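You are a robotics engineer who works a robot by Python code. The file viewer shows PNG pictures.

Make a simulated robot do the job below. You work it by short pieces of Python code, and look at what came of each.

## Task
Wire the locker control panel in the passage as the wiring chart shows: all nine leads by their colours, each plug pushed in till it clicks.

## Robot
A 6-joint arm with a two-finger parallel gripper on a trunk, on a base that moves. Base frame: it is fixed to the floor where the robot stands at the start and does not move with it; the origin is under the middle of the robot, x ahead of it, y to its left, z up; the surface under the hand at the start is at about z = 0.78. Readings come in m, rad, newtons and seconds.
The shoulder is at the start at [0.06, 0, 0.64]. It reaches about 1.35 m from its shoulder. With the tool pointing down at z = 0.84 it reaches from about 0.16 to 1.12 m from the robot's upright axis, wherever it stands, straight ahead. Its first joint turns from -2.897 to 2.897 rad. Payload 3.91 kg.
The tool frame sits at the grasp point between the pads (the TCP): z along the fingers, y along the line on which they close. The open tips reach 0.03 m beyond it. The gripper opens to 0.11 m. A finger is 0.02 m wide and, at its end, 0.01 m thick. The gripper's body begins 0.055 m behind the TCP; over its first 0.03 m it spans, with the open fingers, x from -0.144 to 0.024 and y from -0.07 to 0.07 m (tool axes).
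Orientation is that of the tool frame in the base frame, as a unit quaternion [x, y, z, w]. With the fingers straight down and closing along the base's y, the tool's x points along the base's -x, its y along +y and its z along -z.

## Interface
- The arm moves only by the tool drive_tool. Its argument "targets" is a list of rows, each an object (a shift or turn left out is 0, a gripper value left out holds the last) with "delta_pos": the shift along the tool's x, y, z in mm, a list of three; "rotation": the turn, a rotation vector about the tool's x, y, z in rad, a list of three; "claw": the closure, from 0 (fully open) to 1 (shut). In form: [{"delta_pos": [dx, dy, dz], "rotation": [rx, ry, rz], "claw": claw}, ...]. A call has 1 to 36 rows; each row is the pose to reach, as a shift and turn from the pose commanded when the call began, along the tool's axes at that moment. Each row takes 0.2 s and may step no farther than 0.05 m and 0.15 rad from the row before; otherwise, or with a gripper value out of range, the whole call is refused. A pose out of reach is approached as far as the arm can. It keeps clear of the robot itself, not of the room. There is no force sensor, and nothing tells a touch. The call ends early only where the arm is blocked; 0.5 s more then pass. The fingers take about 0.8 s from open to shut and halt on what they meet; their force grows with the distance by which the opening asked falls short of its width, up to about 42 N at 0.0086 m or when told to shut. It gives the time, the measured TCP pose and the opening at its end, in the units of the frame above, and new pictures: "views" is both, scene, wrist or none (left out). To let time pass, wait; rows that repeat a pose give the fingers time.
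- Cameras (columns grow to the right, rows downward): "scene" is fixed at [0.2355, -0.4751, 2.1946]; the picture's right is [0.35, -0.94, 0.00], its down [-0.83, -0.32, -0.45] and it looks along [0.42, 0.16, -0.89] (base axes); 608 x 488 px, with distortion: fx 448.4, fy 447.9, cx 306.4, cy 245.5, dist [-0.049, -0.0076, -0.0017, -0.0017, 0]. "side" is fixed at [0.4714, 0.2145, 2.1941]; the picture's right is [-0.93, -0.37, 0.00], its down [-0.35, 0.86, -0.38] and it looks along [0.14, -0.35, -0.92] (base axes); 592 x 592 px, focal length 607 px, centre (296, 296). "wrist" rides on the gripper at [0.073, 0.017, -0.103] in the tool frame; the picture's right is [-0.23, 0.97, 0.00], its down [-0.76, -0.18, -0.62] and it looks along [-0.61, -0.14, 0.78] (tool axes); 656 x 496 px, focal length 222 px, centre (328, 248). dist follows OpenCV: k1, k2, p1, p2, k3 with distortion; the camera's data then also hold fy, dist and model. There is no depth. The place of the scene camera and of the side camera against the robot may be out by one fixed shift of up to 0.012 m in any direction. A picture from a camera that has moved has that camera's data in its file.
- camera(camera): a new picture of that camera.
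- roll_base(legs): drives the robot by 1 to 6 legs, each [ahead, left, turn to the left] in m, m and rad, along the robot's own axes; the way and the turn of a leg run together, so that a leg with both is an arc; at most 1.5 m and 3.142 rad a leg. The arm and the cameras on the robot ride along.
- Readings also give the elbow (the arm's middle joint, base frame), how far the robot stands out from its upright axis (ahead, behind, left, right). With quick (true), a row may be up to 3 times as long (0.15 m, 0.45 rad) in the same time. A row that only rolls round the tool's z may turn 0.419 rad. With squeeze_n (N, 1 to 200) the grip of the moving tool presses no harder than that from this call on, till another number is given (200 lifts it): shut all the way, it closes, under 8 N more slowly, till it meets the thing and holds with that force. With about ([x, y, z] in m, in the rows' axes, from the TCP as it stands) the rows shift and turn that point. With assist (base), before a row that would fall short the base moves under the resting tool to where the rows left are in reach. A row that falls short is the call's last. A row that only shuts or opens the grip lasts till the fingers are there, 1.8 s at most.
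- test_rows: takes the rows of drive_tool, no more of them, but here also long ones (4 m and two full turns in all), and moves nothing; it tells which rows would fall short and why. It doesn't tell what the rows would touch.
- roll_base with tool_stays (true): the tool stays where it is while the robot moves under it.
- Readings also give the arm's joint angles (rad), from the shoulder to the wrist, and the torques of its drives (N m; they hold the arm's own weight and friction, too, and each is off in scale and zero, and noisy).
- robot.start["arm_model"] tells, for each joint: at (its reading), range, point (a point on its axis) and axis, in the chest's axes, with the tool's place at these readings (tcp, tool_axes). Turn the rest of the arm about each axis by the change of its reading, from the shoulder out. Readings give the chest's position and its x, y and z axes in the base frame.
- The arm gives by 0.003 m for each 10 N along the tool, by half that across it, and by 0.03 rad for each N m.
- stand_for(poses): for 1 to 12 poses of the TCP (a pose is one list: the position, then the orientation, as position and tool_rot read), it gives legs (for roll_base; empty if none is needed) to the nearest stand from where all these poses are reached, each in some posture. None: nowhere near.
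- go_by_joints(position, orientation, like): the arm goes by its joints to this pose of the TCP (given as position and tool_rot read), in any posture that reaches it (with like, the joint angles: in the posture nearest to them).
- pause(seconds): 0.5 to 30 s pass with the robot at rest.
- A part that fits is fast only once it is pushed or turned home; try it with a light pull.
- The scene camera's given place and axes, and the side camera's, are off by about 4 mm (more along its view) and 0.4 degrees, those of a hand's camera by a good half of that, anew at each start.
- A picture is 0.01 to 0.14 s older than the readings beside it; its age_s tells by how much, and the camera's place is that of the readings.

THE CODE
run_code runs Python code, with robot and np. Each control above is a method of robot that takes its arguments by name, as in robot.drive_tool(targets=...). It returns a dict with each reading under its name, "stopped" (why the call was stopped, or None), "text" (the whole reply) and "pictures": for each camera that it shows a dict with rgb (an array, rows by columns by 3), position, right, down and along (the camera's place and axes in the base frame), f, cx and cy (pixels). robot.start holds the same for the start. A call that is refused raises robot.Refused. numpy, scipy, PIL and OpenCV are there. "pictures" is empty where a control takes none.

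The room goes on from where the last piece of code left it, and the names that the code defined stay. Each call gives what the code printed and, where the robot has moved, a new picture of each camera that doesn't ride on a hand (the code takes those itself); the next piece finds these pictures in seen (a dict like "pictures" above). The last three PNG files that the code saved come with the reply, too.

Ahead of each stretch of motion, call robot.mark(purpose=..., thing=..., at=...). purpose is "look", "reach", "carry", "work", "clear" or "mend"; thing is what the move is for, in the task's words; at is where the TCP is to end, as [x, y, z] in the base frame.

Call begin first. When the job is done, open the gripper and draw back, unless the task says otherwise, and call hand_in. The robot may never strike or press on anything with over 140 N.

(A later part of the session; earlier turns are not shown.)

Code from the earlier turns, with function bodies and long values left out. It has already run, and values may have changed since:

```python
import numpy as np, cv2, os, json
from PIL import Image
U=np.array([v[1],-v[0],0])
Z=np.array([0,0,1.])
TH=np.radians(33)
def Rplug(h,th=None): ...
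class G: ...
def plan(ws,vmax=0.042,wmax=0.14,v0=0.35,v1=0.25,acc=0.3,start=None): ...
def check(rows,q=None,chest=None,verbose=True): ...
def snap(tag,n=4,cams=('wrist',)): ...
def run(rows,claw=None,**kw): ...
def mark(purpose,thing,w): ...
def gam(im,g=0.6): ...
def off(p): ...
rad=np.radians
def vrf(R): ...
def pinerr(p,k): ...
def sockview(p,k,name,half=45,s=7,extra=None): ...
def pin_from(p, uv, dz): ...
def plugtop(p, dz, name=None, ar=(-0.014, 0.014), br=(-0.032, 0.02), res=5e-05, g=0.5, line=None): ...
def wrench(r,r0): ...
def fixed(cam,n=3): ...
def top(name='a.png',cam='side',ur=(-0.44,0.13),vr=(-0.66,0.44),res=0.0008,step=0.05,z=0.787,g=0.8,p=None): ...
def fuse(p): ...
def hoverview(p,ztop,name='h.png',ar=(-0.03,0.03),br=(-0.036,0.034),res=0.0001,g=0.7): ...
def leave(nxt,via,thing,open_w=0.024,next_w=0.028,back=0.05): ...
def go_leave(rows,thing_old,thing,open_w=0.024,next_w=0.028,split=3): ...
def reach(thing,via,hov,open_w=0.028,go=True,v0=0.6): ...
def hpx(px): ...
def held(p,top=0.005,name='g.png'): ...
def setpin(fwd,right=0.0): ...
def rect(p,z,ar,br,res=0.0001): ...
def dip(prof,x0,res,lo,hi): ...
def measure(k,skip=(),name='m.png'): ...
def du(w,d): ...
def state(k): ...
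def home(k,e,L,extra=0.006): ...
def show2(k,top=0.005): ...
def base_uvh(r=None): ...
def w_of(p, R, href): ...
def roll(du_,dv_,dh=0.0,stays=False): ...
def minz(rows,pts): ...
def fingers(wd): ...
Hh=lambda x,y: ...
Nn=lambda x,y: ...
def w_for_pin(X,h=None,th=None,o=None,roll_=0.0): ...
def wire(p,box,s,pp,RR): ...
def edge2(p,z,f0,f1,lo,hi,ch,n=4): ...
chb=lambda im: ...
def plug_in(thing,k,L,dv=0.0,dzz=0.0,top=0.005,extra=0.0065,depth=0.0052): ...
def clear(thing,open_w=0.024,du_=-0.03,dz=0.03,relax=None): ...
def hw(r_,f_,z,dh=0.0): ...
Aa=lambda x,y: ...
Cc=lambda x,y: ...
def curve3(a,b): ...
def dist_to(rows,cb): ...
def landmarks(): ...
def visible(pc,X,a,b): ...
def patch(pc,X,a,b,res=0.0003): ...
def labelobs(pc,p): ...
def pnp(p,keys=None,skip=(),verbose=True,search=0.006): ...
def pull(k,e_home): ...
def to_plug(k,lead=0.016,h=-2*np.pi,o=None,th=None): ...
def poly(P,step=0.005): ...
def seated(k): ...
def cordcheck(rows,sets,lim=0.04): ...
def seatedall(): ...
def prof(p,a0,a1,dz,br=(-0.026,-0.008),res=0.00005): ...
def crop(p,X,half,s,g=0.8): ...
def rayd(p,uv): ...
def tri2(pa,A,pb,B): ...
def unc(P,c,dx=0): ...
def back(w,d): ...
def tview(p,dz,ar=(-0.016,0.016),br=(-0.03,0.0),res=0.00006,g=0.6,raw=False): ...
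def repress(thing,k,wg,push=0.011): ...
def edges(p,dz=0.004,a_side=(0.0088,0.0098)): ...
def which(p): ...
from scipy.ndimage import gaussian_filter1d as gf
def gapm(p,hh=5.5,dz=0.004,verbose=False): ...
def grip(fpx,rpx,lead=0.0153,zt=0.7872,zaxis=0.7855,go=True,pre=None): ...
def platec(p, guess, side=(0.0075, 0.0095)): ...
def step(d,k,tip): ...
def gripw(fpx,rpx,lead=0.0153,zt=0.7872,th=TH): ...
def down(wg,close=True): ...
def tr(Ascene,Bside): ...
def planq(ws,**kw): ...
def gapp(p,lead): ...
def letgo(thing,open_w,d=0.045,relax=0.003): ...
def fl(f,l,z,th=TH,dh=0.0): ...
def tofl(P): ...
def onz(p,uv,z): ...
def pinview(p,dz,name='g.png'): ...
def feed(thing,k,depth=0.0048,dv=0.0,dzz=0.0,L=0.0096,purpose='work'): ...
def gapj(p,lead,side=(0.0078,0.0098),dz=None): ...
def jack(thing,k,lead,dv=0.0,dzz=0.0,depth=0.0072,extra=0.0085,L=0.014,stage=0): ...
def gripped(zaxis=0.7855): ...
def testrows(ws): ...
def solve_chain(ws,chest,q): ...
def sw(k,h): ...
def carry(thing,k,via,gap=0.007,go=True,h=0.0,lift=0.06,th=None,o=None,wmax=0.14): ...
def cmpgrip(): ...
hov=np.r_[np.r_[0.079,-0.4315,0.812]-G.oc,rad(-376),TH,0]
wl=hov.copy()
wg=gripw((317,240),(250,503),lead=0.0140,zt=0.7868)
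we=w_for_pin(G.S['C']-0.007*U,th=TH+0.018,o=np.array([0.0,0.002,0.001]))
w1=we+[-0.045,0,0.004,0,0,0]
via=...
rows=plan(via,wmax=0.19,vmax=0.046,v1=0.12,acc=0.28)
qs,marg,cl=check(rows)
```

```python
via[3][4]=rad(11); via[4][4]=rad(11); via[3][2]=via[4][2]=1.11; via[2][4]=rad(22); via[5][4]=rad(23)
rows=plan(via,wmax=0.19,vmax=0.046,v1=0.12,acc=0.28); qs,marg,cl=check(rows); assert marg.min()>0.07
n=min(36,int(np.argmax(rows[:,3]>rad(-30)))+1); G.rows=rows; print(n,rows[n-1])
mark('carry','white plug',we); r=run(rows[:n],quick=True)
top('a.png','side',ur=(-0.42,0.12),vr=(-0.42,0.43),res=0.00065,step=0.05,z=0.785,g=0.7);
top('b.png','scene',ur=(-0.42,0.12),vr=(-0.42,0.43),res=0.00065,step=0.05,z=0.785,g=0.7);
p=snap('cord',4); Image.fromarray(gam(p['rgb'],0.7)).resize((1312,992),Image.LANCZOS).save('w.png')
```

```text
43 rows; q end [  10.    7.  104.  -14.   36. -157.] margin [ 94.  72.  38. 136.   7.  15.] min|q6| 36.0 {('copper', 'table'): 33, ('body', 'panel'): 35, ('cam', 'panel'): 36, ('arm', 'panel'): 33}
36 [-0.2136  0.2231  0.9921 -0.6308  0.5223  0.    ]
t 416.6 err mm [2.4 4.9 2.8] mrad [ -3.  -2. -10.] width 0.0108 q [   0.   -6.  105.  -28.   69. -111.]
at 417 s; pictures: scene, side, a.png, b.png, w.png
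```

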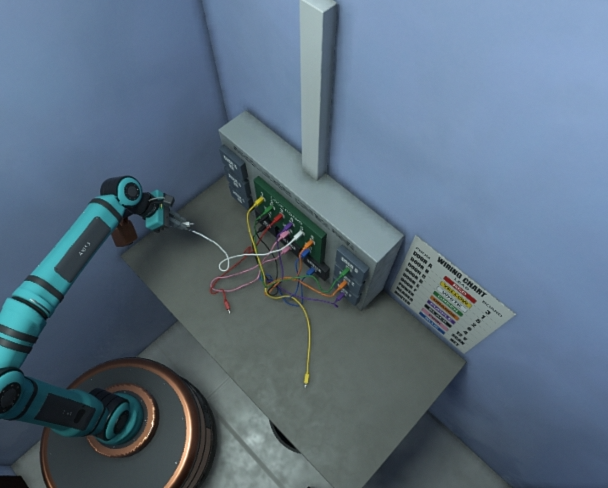

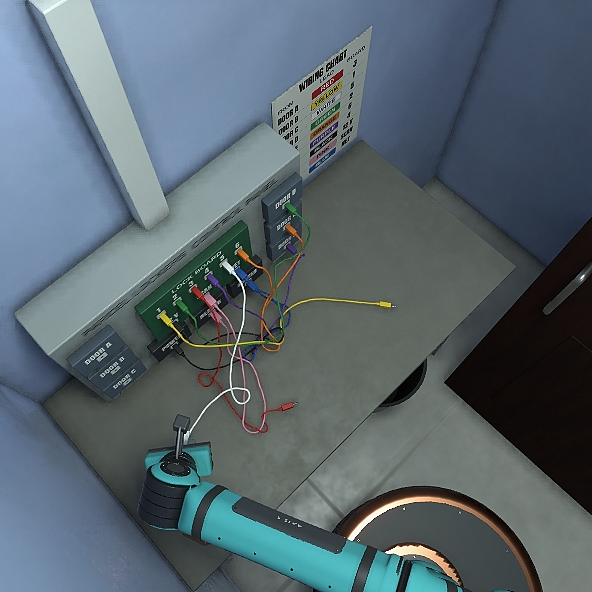

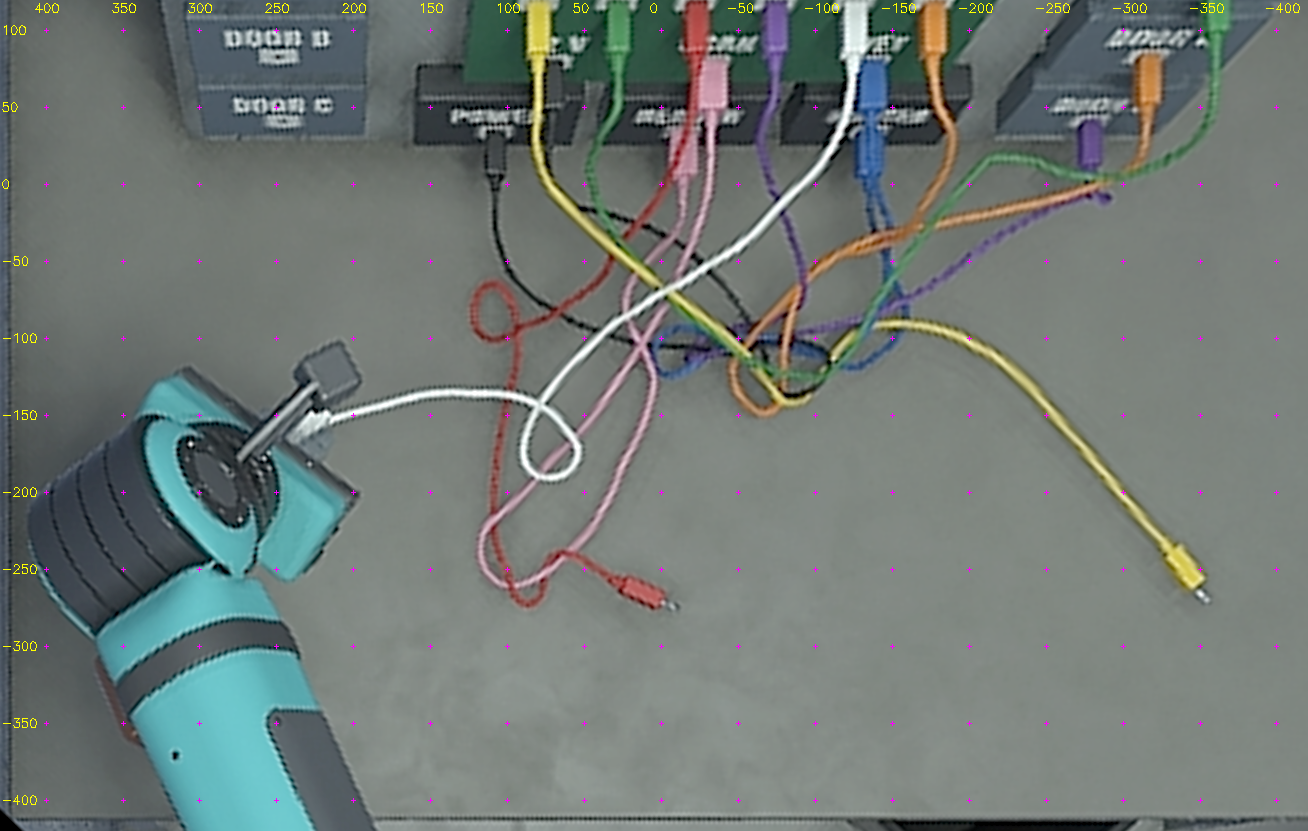

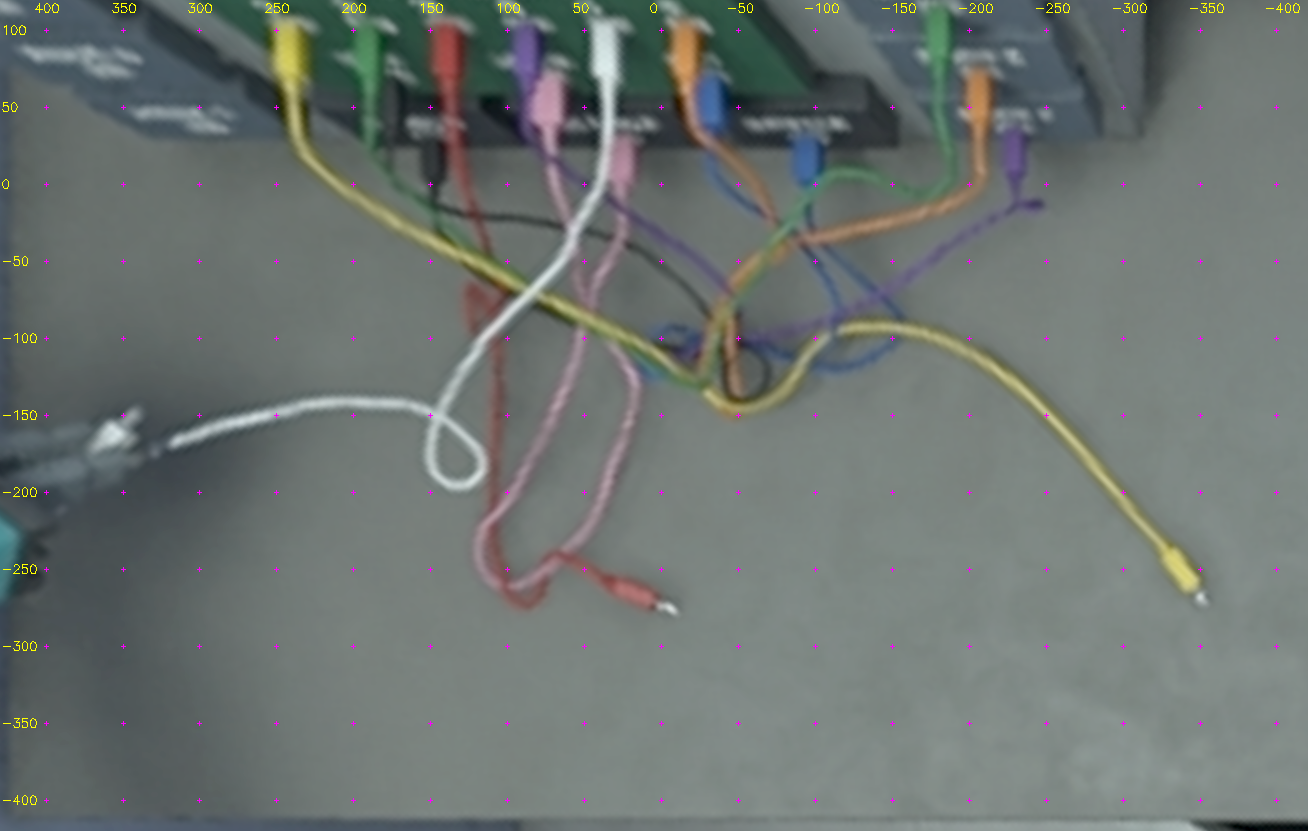

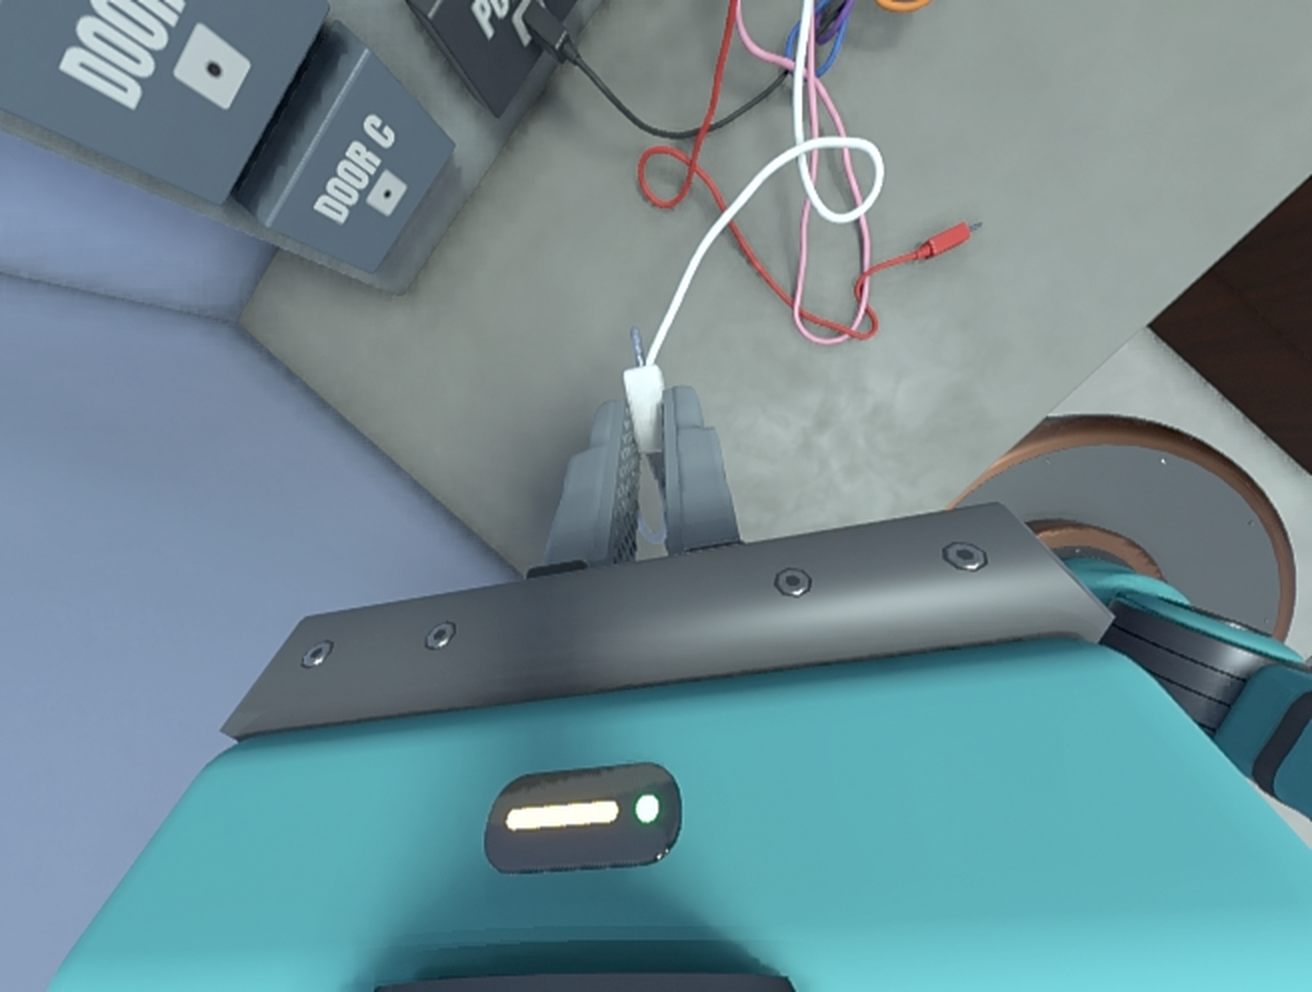

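```python
we=w_for_pin(G.S['C']-0.007*U,th=TH+0.018,o=np.array([0.002,0.003,0.002])); we[3]+=0.008; w1=we+[-0.045,0,0.004,0,0,0]
rows=plan([np.r_[-0.155,0.238,0.935,rad(-14),TH,0],w1,we],v0=0.5,v1=0.12,acc=0.28); check(rows)
mark('carry','white plug',we); r=run(rows); measure('C'); cmpgrip()
top('b.png','scene',ur=(-0.42,0.12),vr=(-0.42,0.43),res=0.00065,step=0.05,z=0.785,g=0.7);
```

```text
9 rows; q end [  11.    7.  104.  -13.   36. -158.] margin [153.  78.  38. 136.  50.  14.] min|q6| 36.0 {('cam', 'panel'): 38}
t 419.2 err mm [2.7 4.8 0.3] mrad [  1.   4. -14.] width 0.0108 q [  10.    7.  104.  -14.   37. -156.]
pnp ['C'] ['Cl', 'Cr', 'POWERl', 'POWERr'] max res 1.5 sd [0.14 0.08 0.32] true-cmd [ 3.2  4.4 -0.1] [  1.5   6.4 -13.6]
pin - socket (u,v,z) mm [-6.    1.03 -2.38] tool turn mrad [  1.5 -11.6  -5.6]
face at 37.7
at 419 s; pictures: scene, side, m.png, g.png, b.png
```

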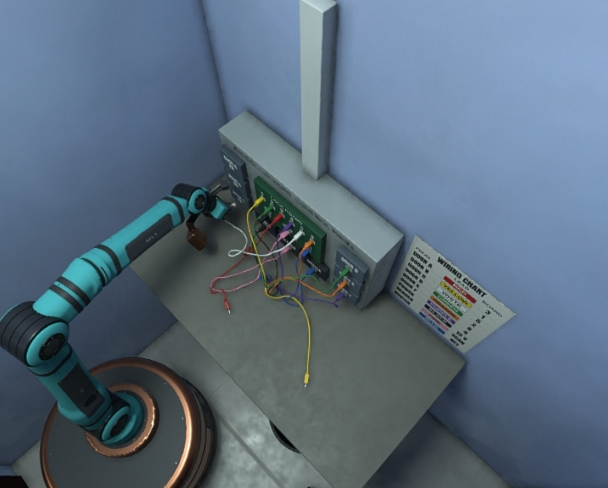

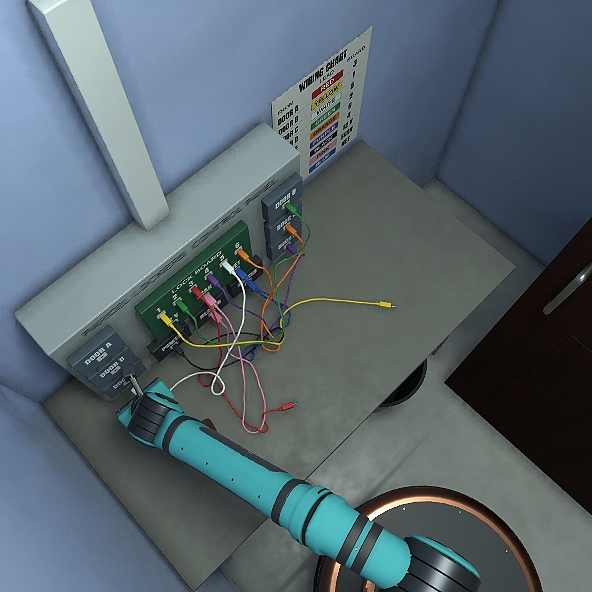

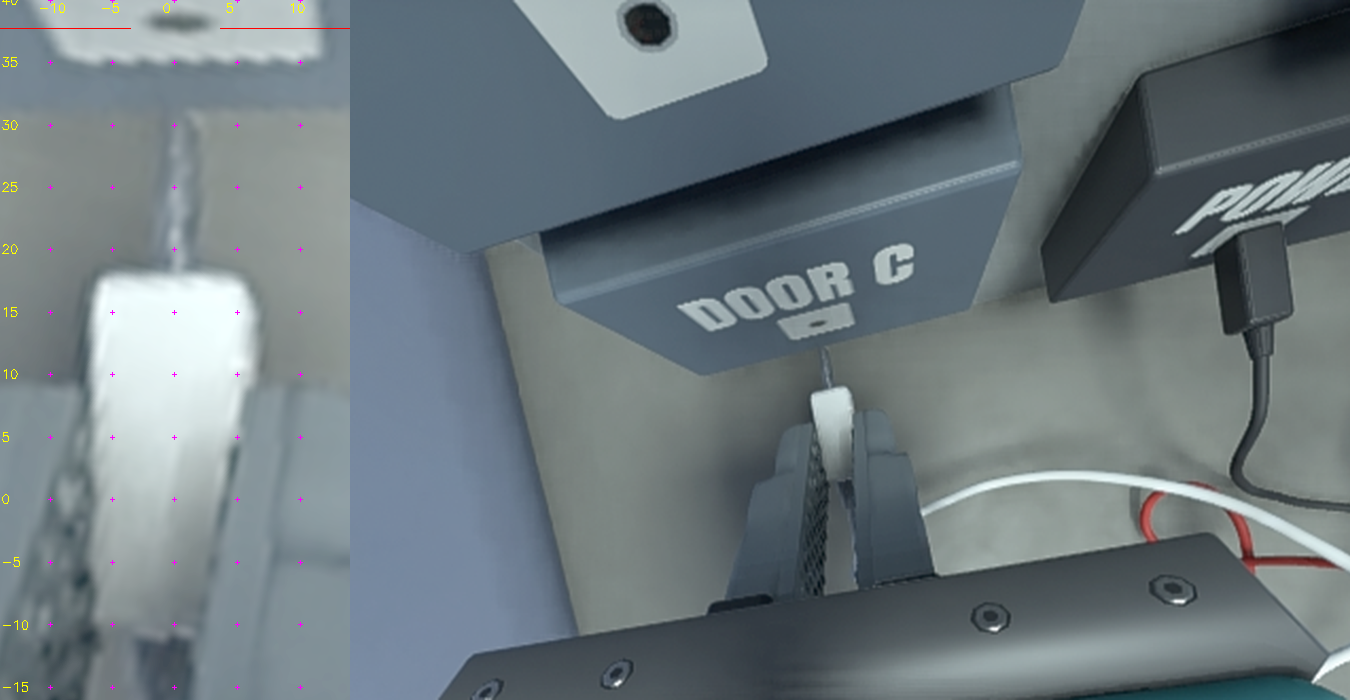

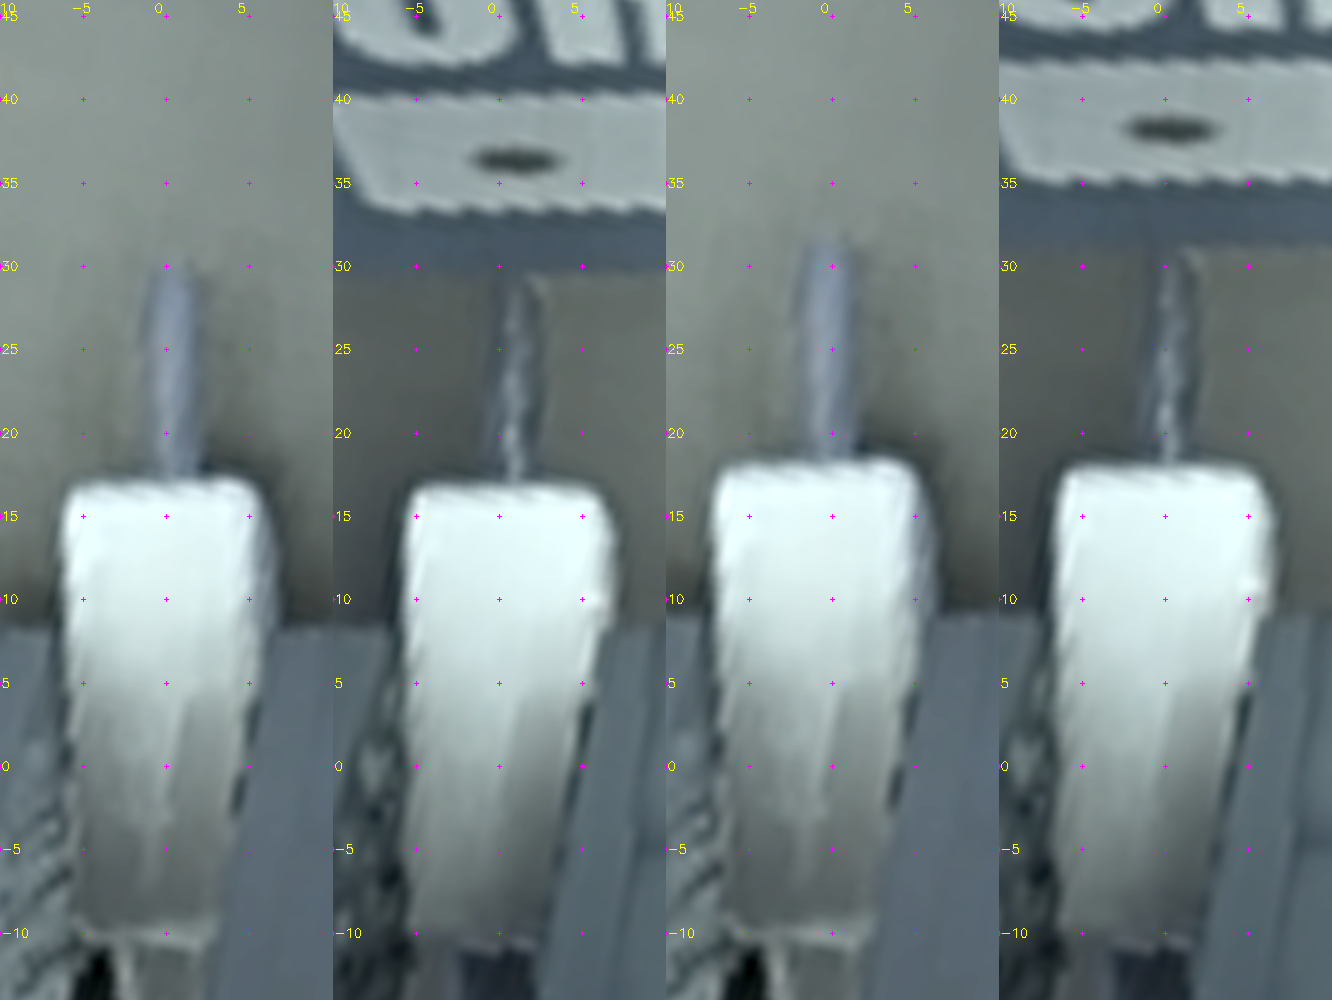

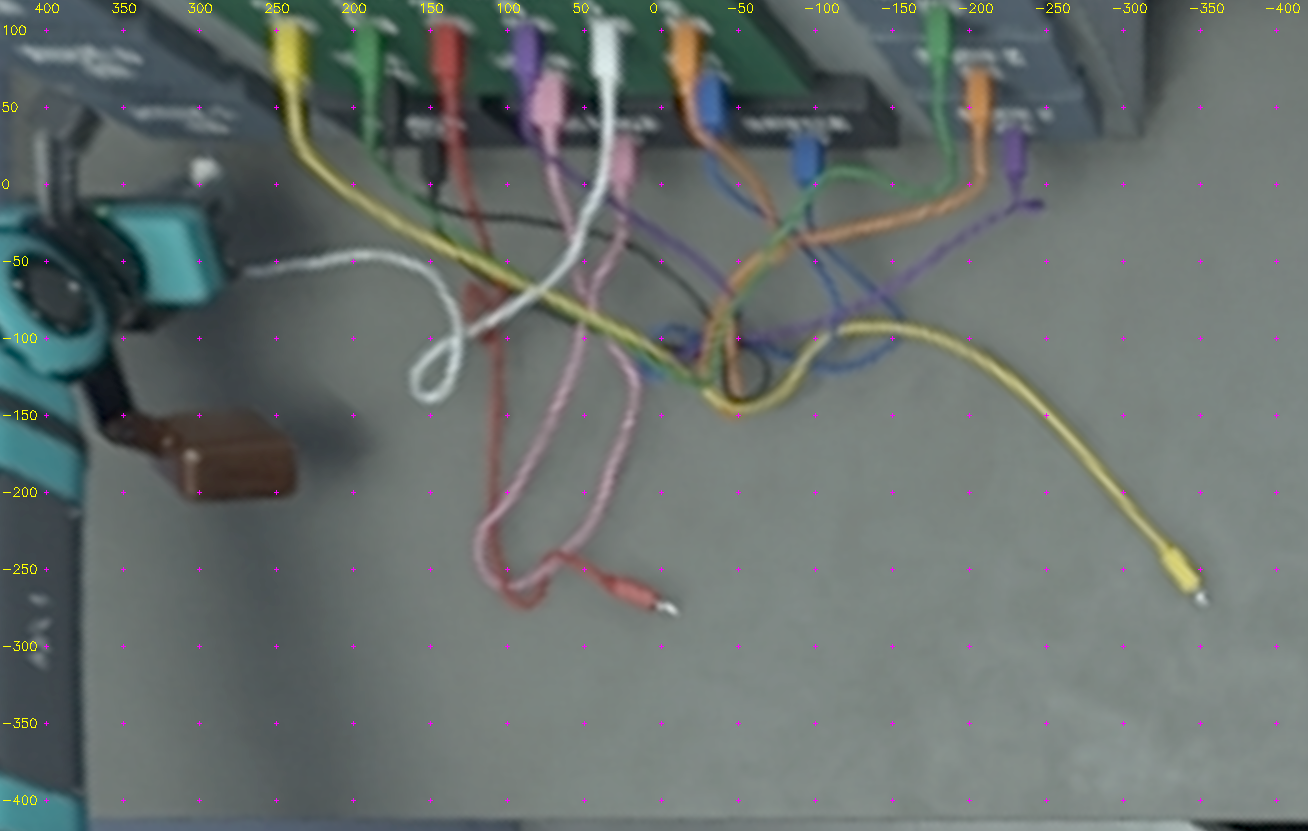

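```python
setpin(31.5,0.2); G.e=pinerr(G.vm,'C')
def gapj(p,lead,side=(0.0078,0.0098),dz=None):
    dz=G.dz if dz is None else dz
    pc=dict(p); pc['w']=np.r_[p['w'][:4],TH,0]; res=0.00005; br=(-(lead+6)/1000,-(lead-6)/1000); x=(-(br[0]+(np.arange(240)+.5)*res)*1000)[::-1]
    c=tview(pc,dz+0.0055,ar=(-0.003,0.004),br=br,res=res,raw=True).mean(1)[::-1]; s=tview(pc,dz+0.0055,ar=side,br=br,res=res,raw=True).mean(1)[::-1].min(1)
    def cen(m,g): 
        w=np.maximum(g[m]-0.5*g[m].max(),0); return (x[m]*w).sum()/w.sum()
    ref=c[(x>lead-4)&(x<lead-2)].mean(0); ch=np.argmin(ref)
    xs=lead if getattr(G,'white',False) else cen(np.abs(x-lead)<0.9,np.gradient(gf(c[:,ch],2)))
    g=np.gradient(gf(s,2)); Rt=p['pose'][1]; n=Rt.T@U; Rl=Rplug(0).T; pit=np.arcsin(n@(Rl@Z)); sl=(lead+11.2)/150-pit
    lo=cen((x>lead-15*sl-0.6)&(x<lead-15*sl+2.6),g); hi=cen((x>lo+19.6*sl-0.9)&(x<lo+19.6*sl+0.9),-g)
    return round((lo+hi)/2+5.5*sl-xs,2),round(xs,2),round(lo,2),round(hi,2),round(19.6*sl,2)
G.white=True
ok=jack('white plug','C',17.1,depth=0.0075)
```

```text
pin - socket (u,v,z) mm [-6.2   0.43 -2.39] tool turn mrad [  1.5 -11.6  -5.6]
t 420.7 err mm [ 0.3  4.3 -0.6] mrad [ -4.   3. -12.] width 0.0107 q [  10.    8.  103.  -14.   37. -156.]
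pin - socket (u,v,z) mm [ 5.11 -0.06  0.33] tool turn mrad [ -3.7 -14.8  -4.6]
   force [-2.3 -0.2 -0.5] ['B']
t 422.0 err mm [-5.3  3.7  0.8] mrad [-3. 17. -8.] width 0.0107 q [  11.    9.  101.  -13.   38. -158.]
no plates
pin - socket (u,v,z) mm [13.9   0.41  1.12] tool turn mrad [-3.9 -0.6  2.4]
   force [-18.1   2.   -0.3] []
   gap 0.06 17.1 14.25 17.99 3.71
t 422.7 err mm [2.7 3.5 0.9] mrad [ 1.  1. -4.] width 0.0107 q [  11.    9.  102.  -13.   37. -158.]
no plates
pin - socket (u,v,z) mm [13.86  0.29  1.19] tool turn mrad [ -0.4 -15.6   4. ]
   force [3.9 4.8 1.5] []
   gap 0.31 17.1 14.2 18.38 4.0
holds
at 423 s; pictures: scene, side, m.png
```

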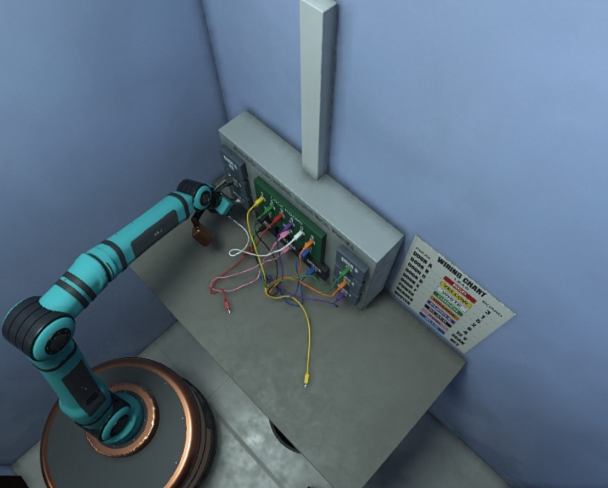

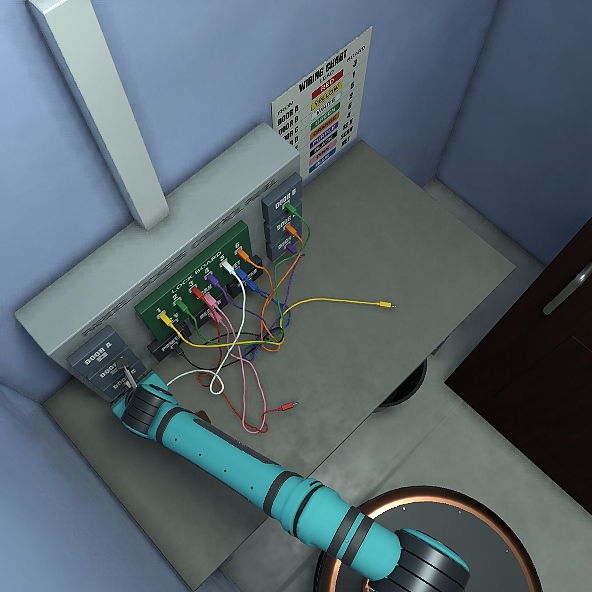

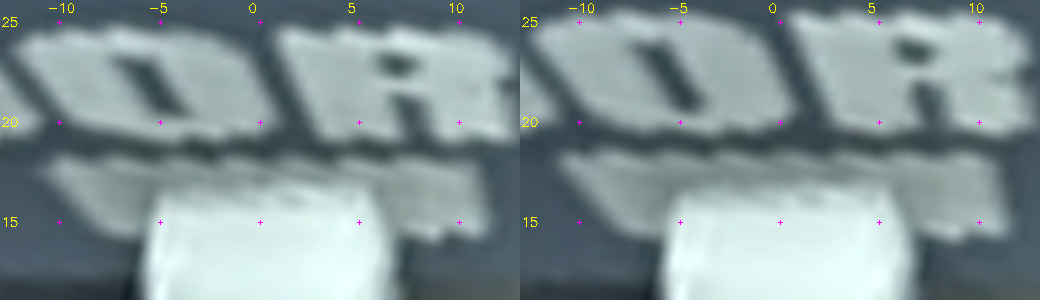

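```python
G.done.add('C'); G.white=False
clear('white plug',open_w=0.024,du_=-0.045,dz=0.04)
G.oc=np.array([-0.002,0.003,0.0015])
hov=np.r_[np.r_[-0.2525,-0.338,0.812]-G.oc,rad(-142),TH,0]
via=[np.r_[-0.22,0.20,1.0,rad(-25),TH,0],np.r_[-0.34,-0.03,1.02,rad(-82),rad(30),0],np.r_[-0.30,-0.32,0.91,rad(-134),TH,0]]
rows=reach('yellow plug',via,hov,go=False); cordcheck(rows,seatedall(),0.05)
reach('yellow plug',via,hov,open_w=0.028); hoverview(G.vh,0.791,name='h.png'); print(off(G.vh)*1000)
top('a.png','side',ur=(-0.36,0.06),vr=(-0.42,0.12),res=0.0005,step=0.02,z=0.785,g=0.7);
```

```text
t 424.4 err mm [-0.1  2.2 -0.8] mrad [ -1.   0. -11.] width 0.0236 q [  10.    4.  103.  -14.   40. -156.]
23 rows; q end [ 53.  16.  99. -30.  81. -57.] margin [111.  69.  36. 132.  33.  19.] min|q6| 42.0 {}
{('E', 'copper'): (27, 22.0), ('E', 'wrist'): (49, 22.0), ('F', 'copper'): (20, 22.0), ('D', 'wrist'): (0, 22.0)}
23 rows; q end [ 53.  16.  99. -30.  81. -57.] margin [111.  69.  36. 132.  33.  19.] min|q6| 42.0 {}
t 429.4 err mm [-3.8  6.   2.3] mrad [ -2.   4. -14.] width 0.0278 q [ 53.  15. 100. -30.  82. -56.]
[-4.8418  6.0123  2.6019]
at 429 s; pictures: scene, side, h.png, a.png
```

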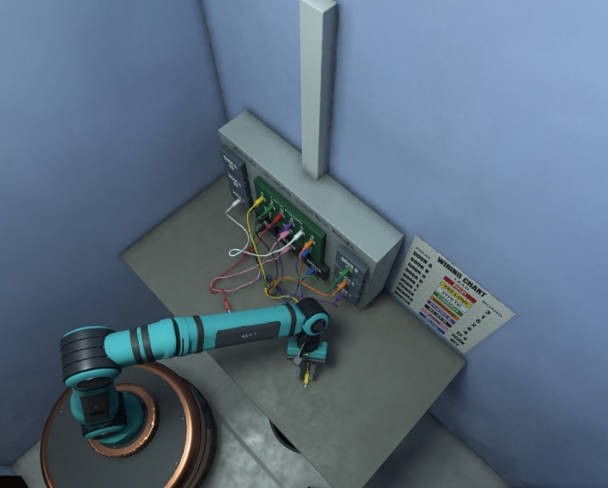

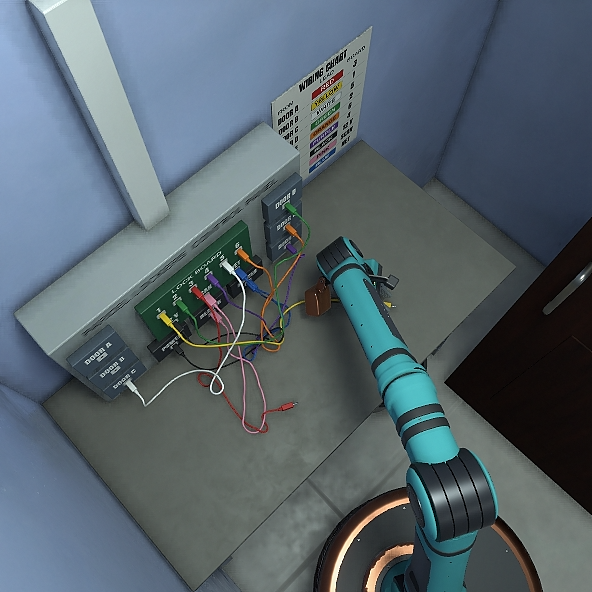

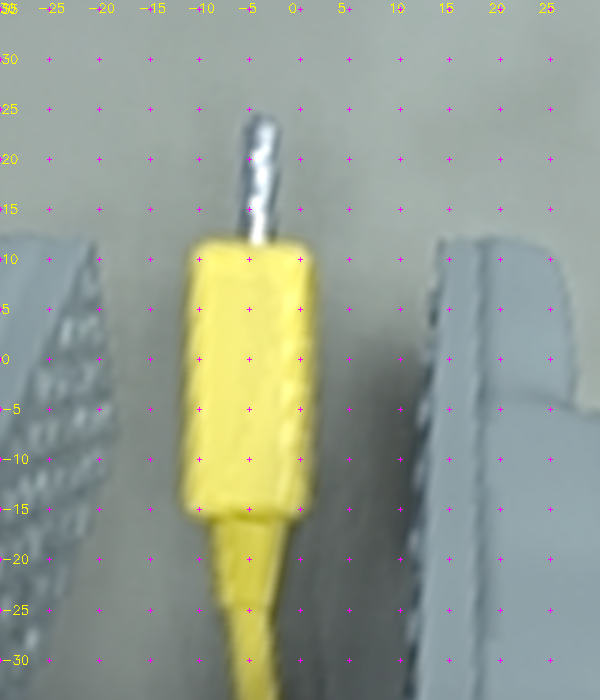

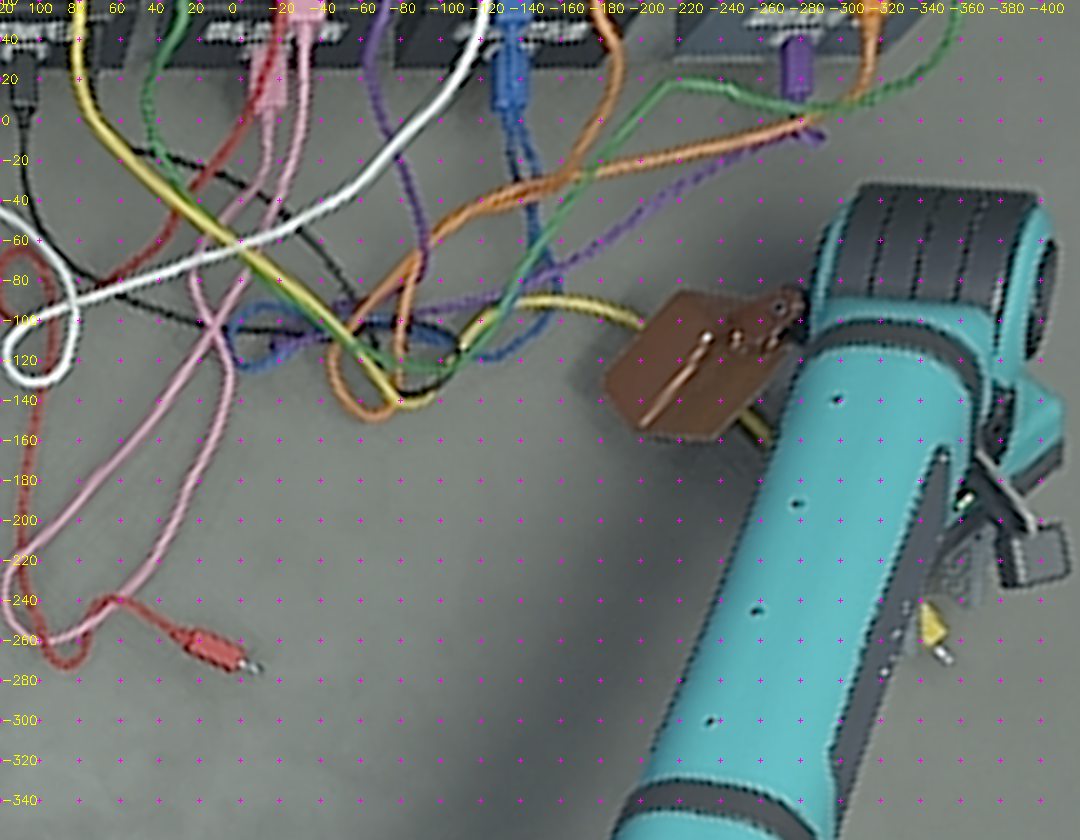

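```python
G.oc=np.array([-0.004,0.0055,0.0020])
wg=gripw((250,242),(242,516),lead=0.0150,zt=0.7870); down(wg); gripped();
```

```text
plug [-0.2602 -0.3473  0.791 ] heading -143.7 len 27.4
4 rows; q end [ 53.  18.  99. -30.  80. -54.] margin [111. 100.  48. 134.  34. 116.] min|q6| 80.0 {('copper', 'table'): 17}
t 431.1 err mm [-4.1  4.6  2. ] mrad [ -1.   6. -15.] width 0.0108 q [ 53.  17. 100. -30.  81. -54.]
dz -2.0 cam/read z 2.8 2.0
at 431 s; pictures: scene, side, g.png
```

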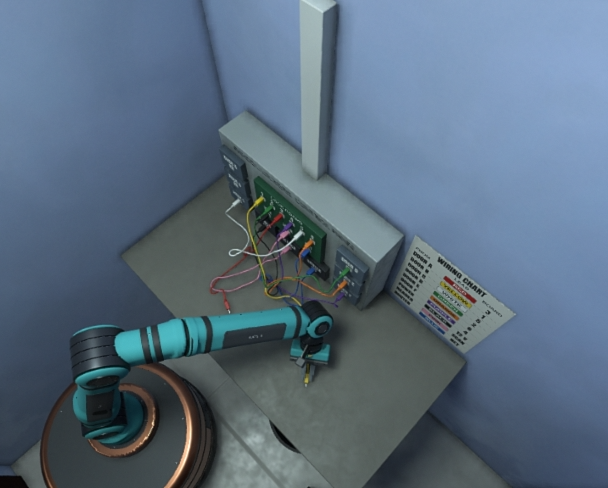

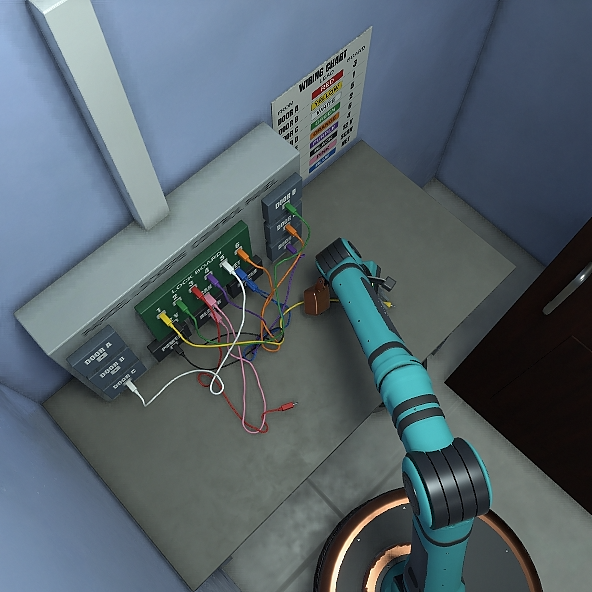

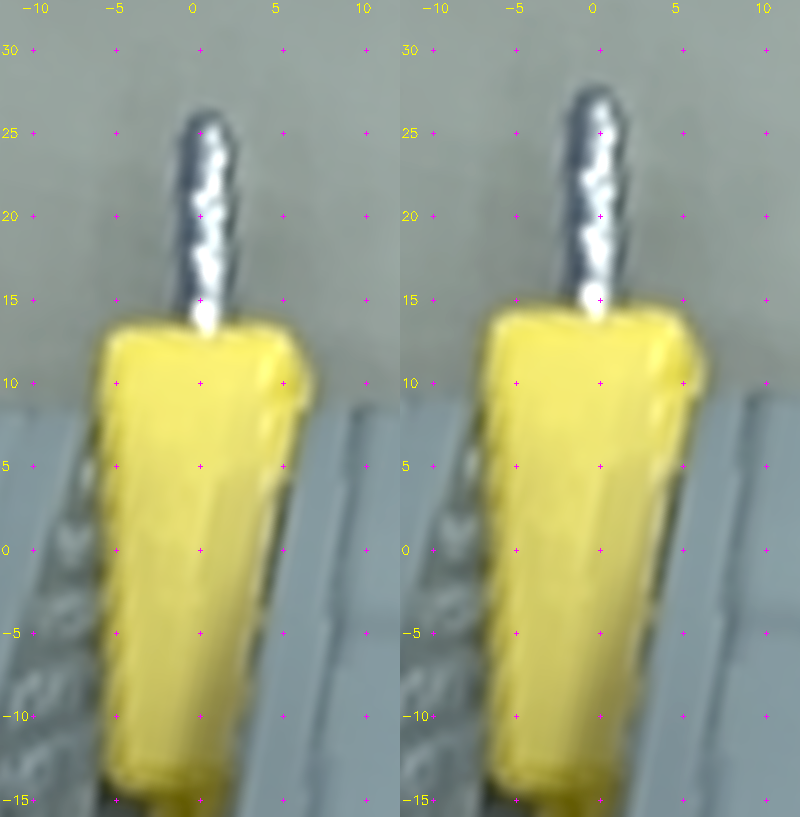

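```python
setpin(27.8,-0.2); G.lead=13.6
via=[np.r_[-0.35,-0.30,0.92,rad(-122),rad(32),0],np.r_[-0.37,-0.03,1.03,rad(-75),rad(30),0],np.r_[-0.25,0.19,1.04,rad(-27),TH,0]]
kw=dict(h=0.008,th=TH+0.018,o=np.array([0.002,0.003,0.001]),lift=0.025)
rows=carry('yellow plug','B',via,go=False,**kw); G.rows=rows
n=int(np.argmax(rows[:,1]>0.13))+1; print(n,rows[n-1])
mark('carry','yellow plug',rows[-1]); r=run(rows[:n])
top('a.png','side',ur=(-0.42,0.12),vr=(-0.42,0.43),res=0.00065,step=0.05,z=0.785,g=0.7);
top('b.png','scene',ur=(-0.42,0.12),vr=(-0.42,0.43),res=0.00065,step=0.05,z=0.785,g=0.7);
p=snap('cord',4); Image.fromarray(gam(p['rgb'],0.7)).resize((1312,992),Image.LANCZOS).save('w.png')
```

```text
25 rows; q end [  10.    6.   96.  -11.   46. -160.] margin [111.  65.  34. 131.  34.  12.] min|q6| 46.0 {('copper', 'table'): 31, ('cam', 'panel'): 34}
{('F', 'copper'): (14, 0.0), ('D', 'wrist'): (0, 0.0)}
17 [-0.2601  0.1516  1.033  -0.5961  0.5673  0.    ]
t 435.2 err mm [3.7 4.9 2. ] mrad [-1.  2. -8.] width 0.0108 q [   5.  -14.  108.  -28.   68. -119.]
at 435 s; pictures: scene, side, a.png, b.png, w.png
```

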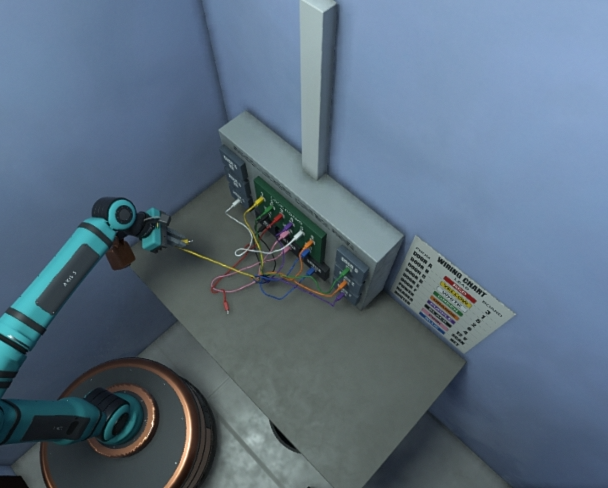

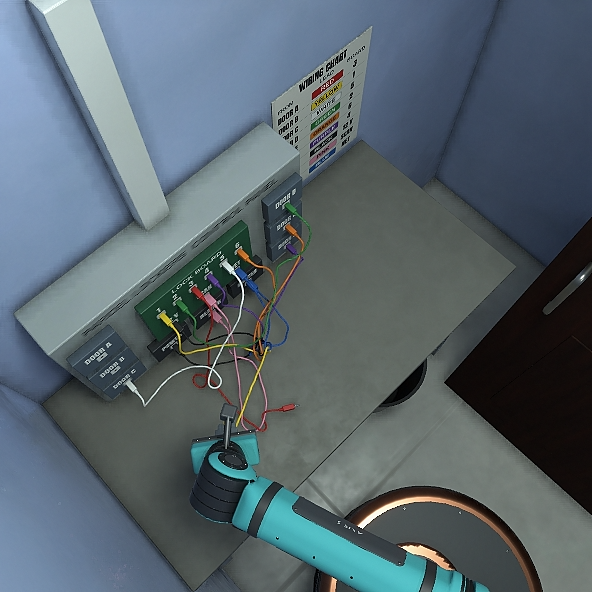

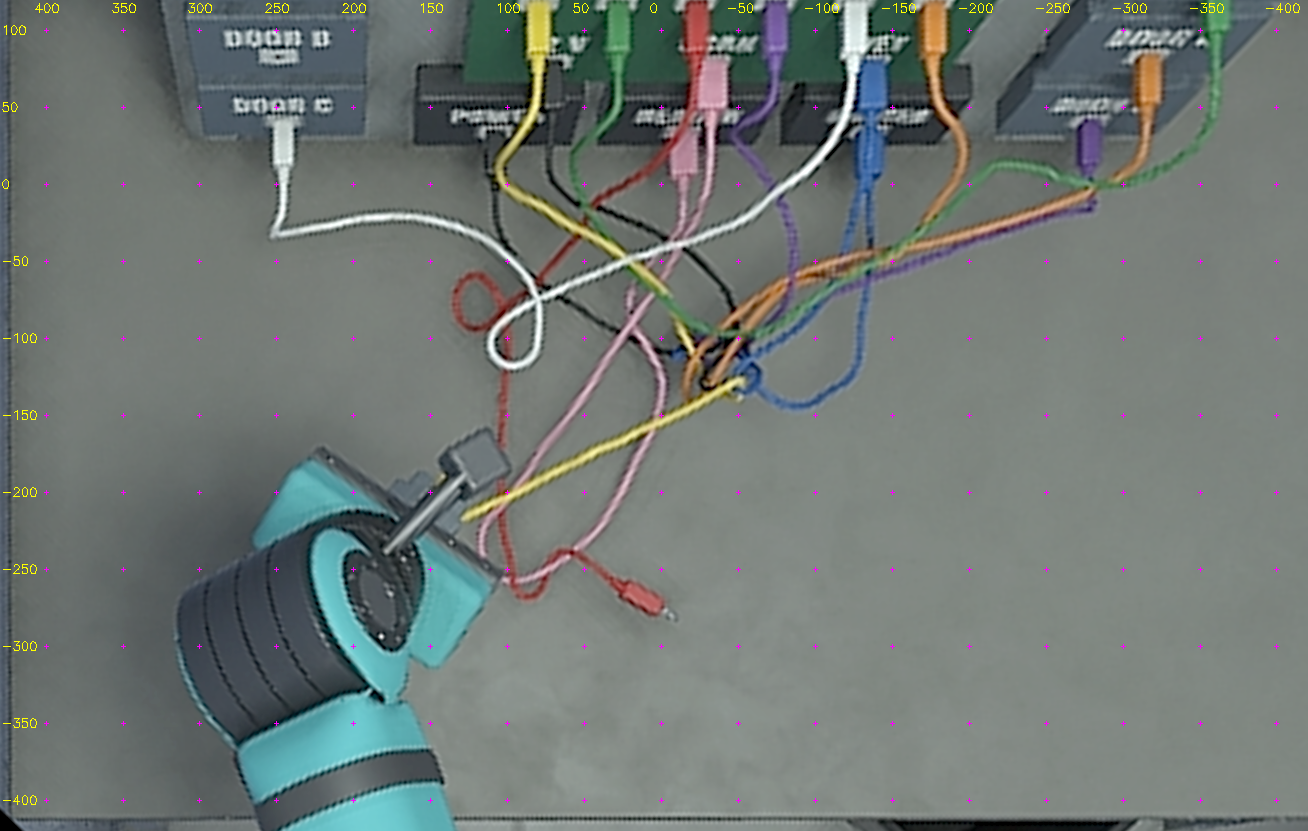

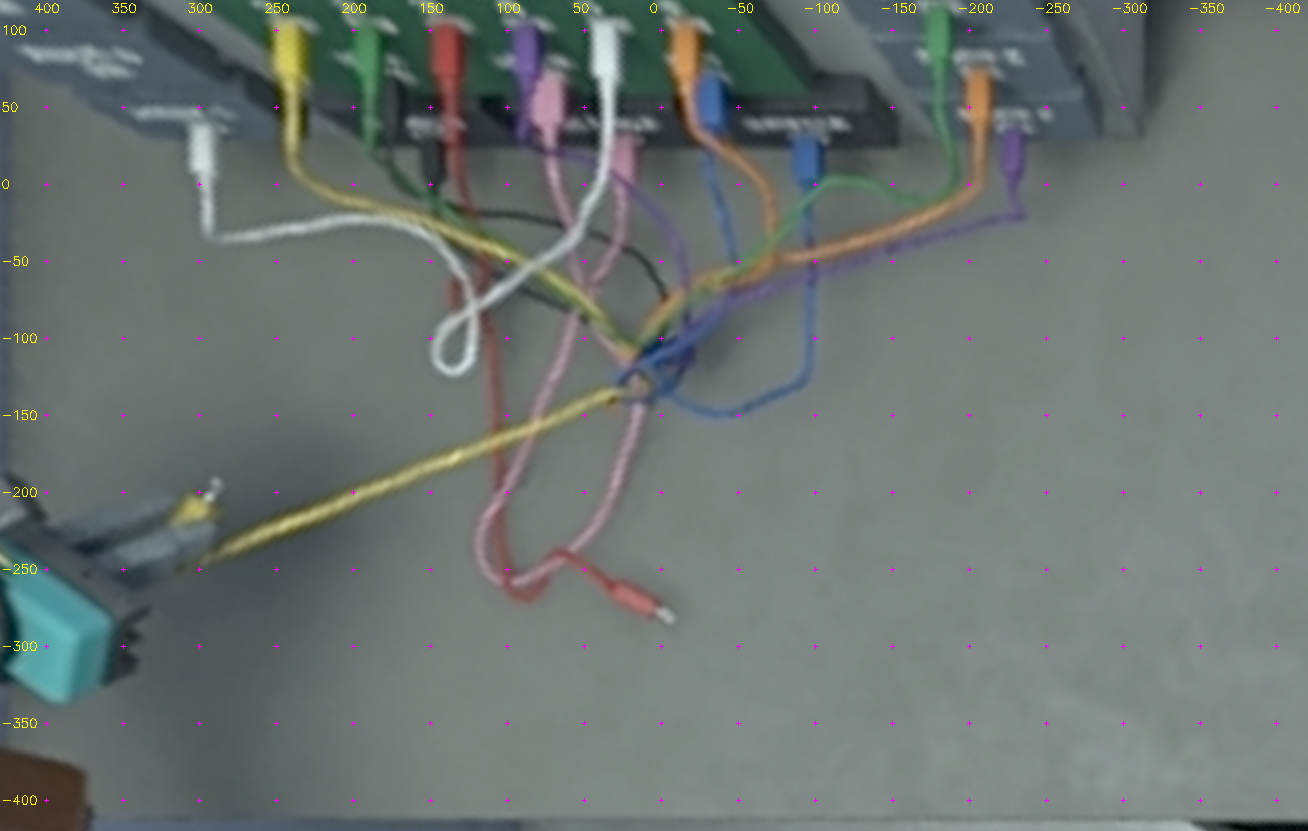

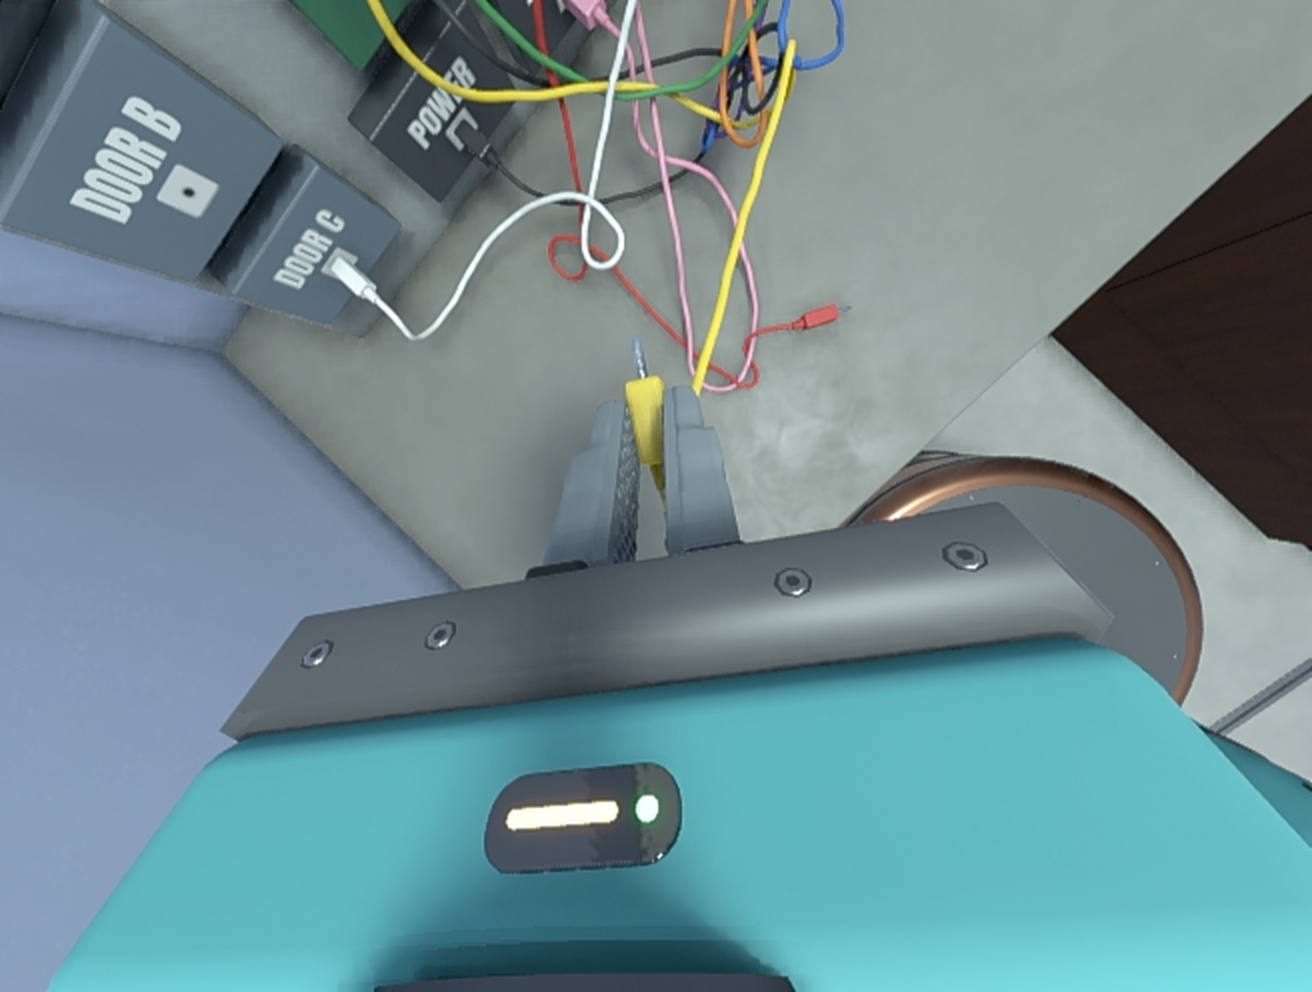

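```python
we=G.rows[-1]; w1=we+[-0.04,-0.004,0.004,-0.02,0,0]
rows=plan([np.r_[-0.165,0.195,1.0,rad(-15),TH,0],w1,we],vmax=0.032,v0=0.5,v1=0.15,acc=0.28); check(rows); cordcheck(rows,seatedall(),0.04)
r=run(rows); measure('B'); cmpgrip()
top('b.png','side',ur=(-0.42,0.12),vr=(-0.42,0.43),res=0.00065,step=0.05,z=0.785,g=0.7);
```

```text
11 rows; q end [  10.    6.   96.  -11.   46. -161.] margin [154.  71.  39. 137.  50.  11.] min|q6| 46.0 {('cam', 'panel'): 34}
{}
t 438.1 err mm [2.7 2.2 1. ] mrad [ -1.   4. -13.] width 0.0108 q [  10.    6.   95.  -12.   47. -159.]
pnp ['B'] ['Bl', 'Br', 'POWERl', 'POWERr'] max res 1.6 sd [0.17 0.08 0.5 ] true-cmd [3.1 3.2 0.3] [ -2.1   5.8 -11.6]
pin - socket (u,v,z) mm [-6.06 -0.15 -0.96] tool turn mrad [ -2.1 -12.2  -3.6]
face at 33.86
at 438 s; pictures: scene, side, m.png, g.png, b.png
```

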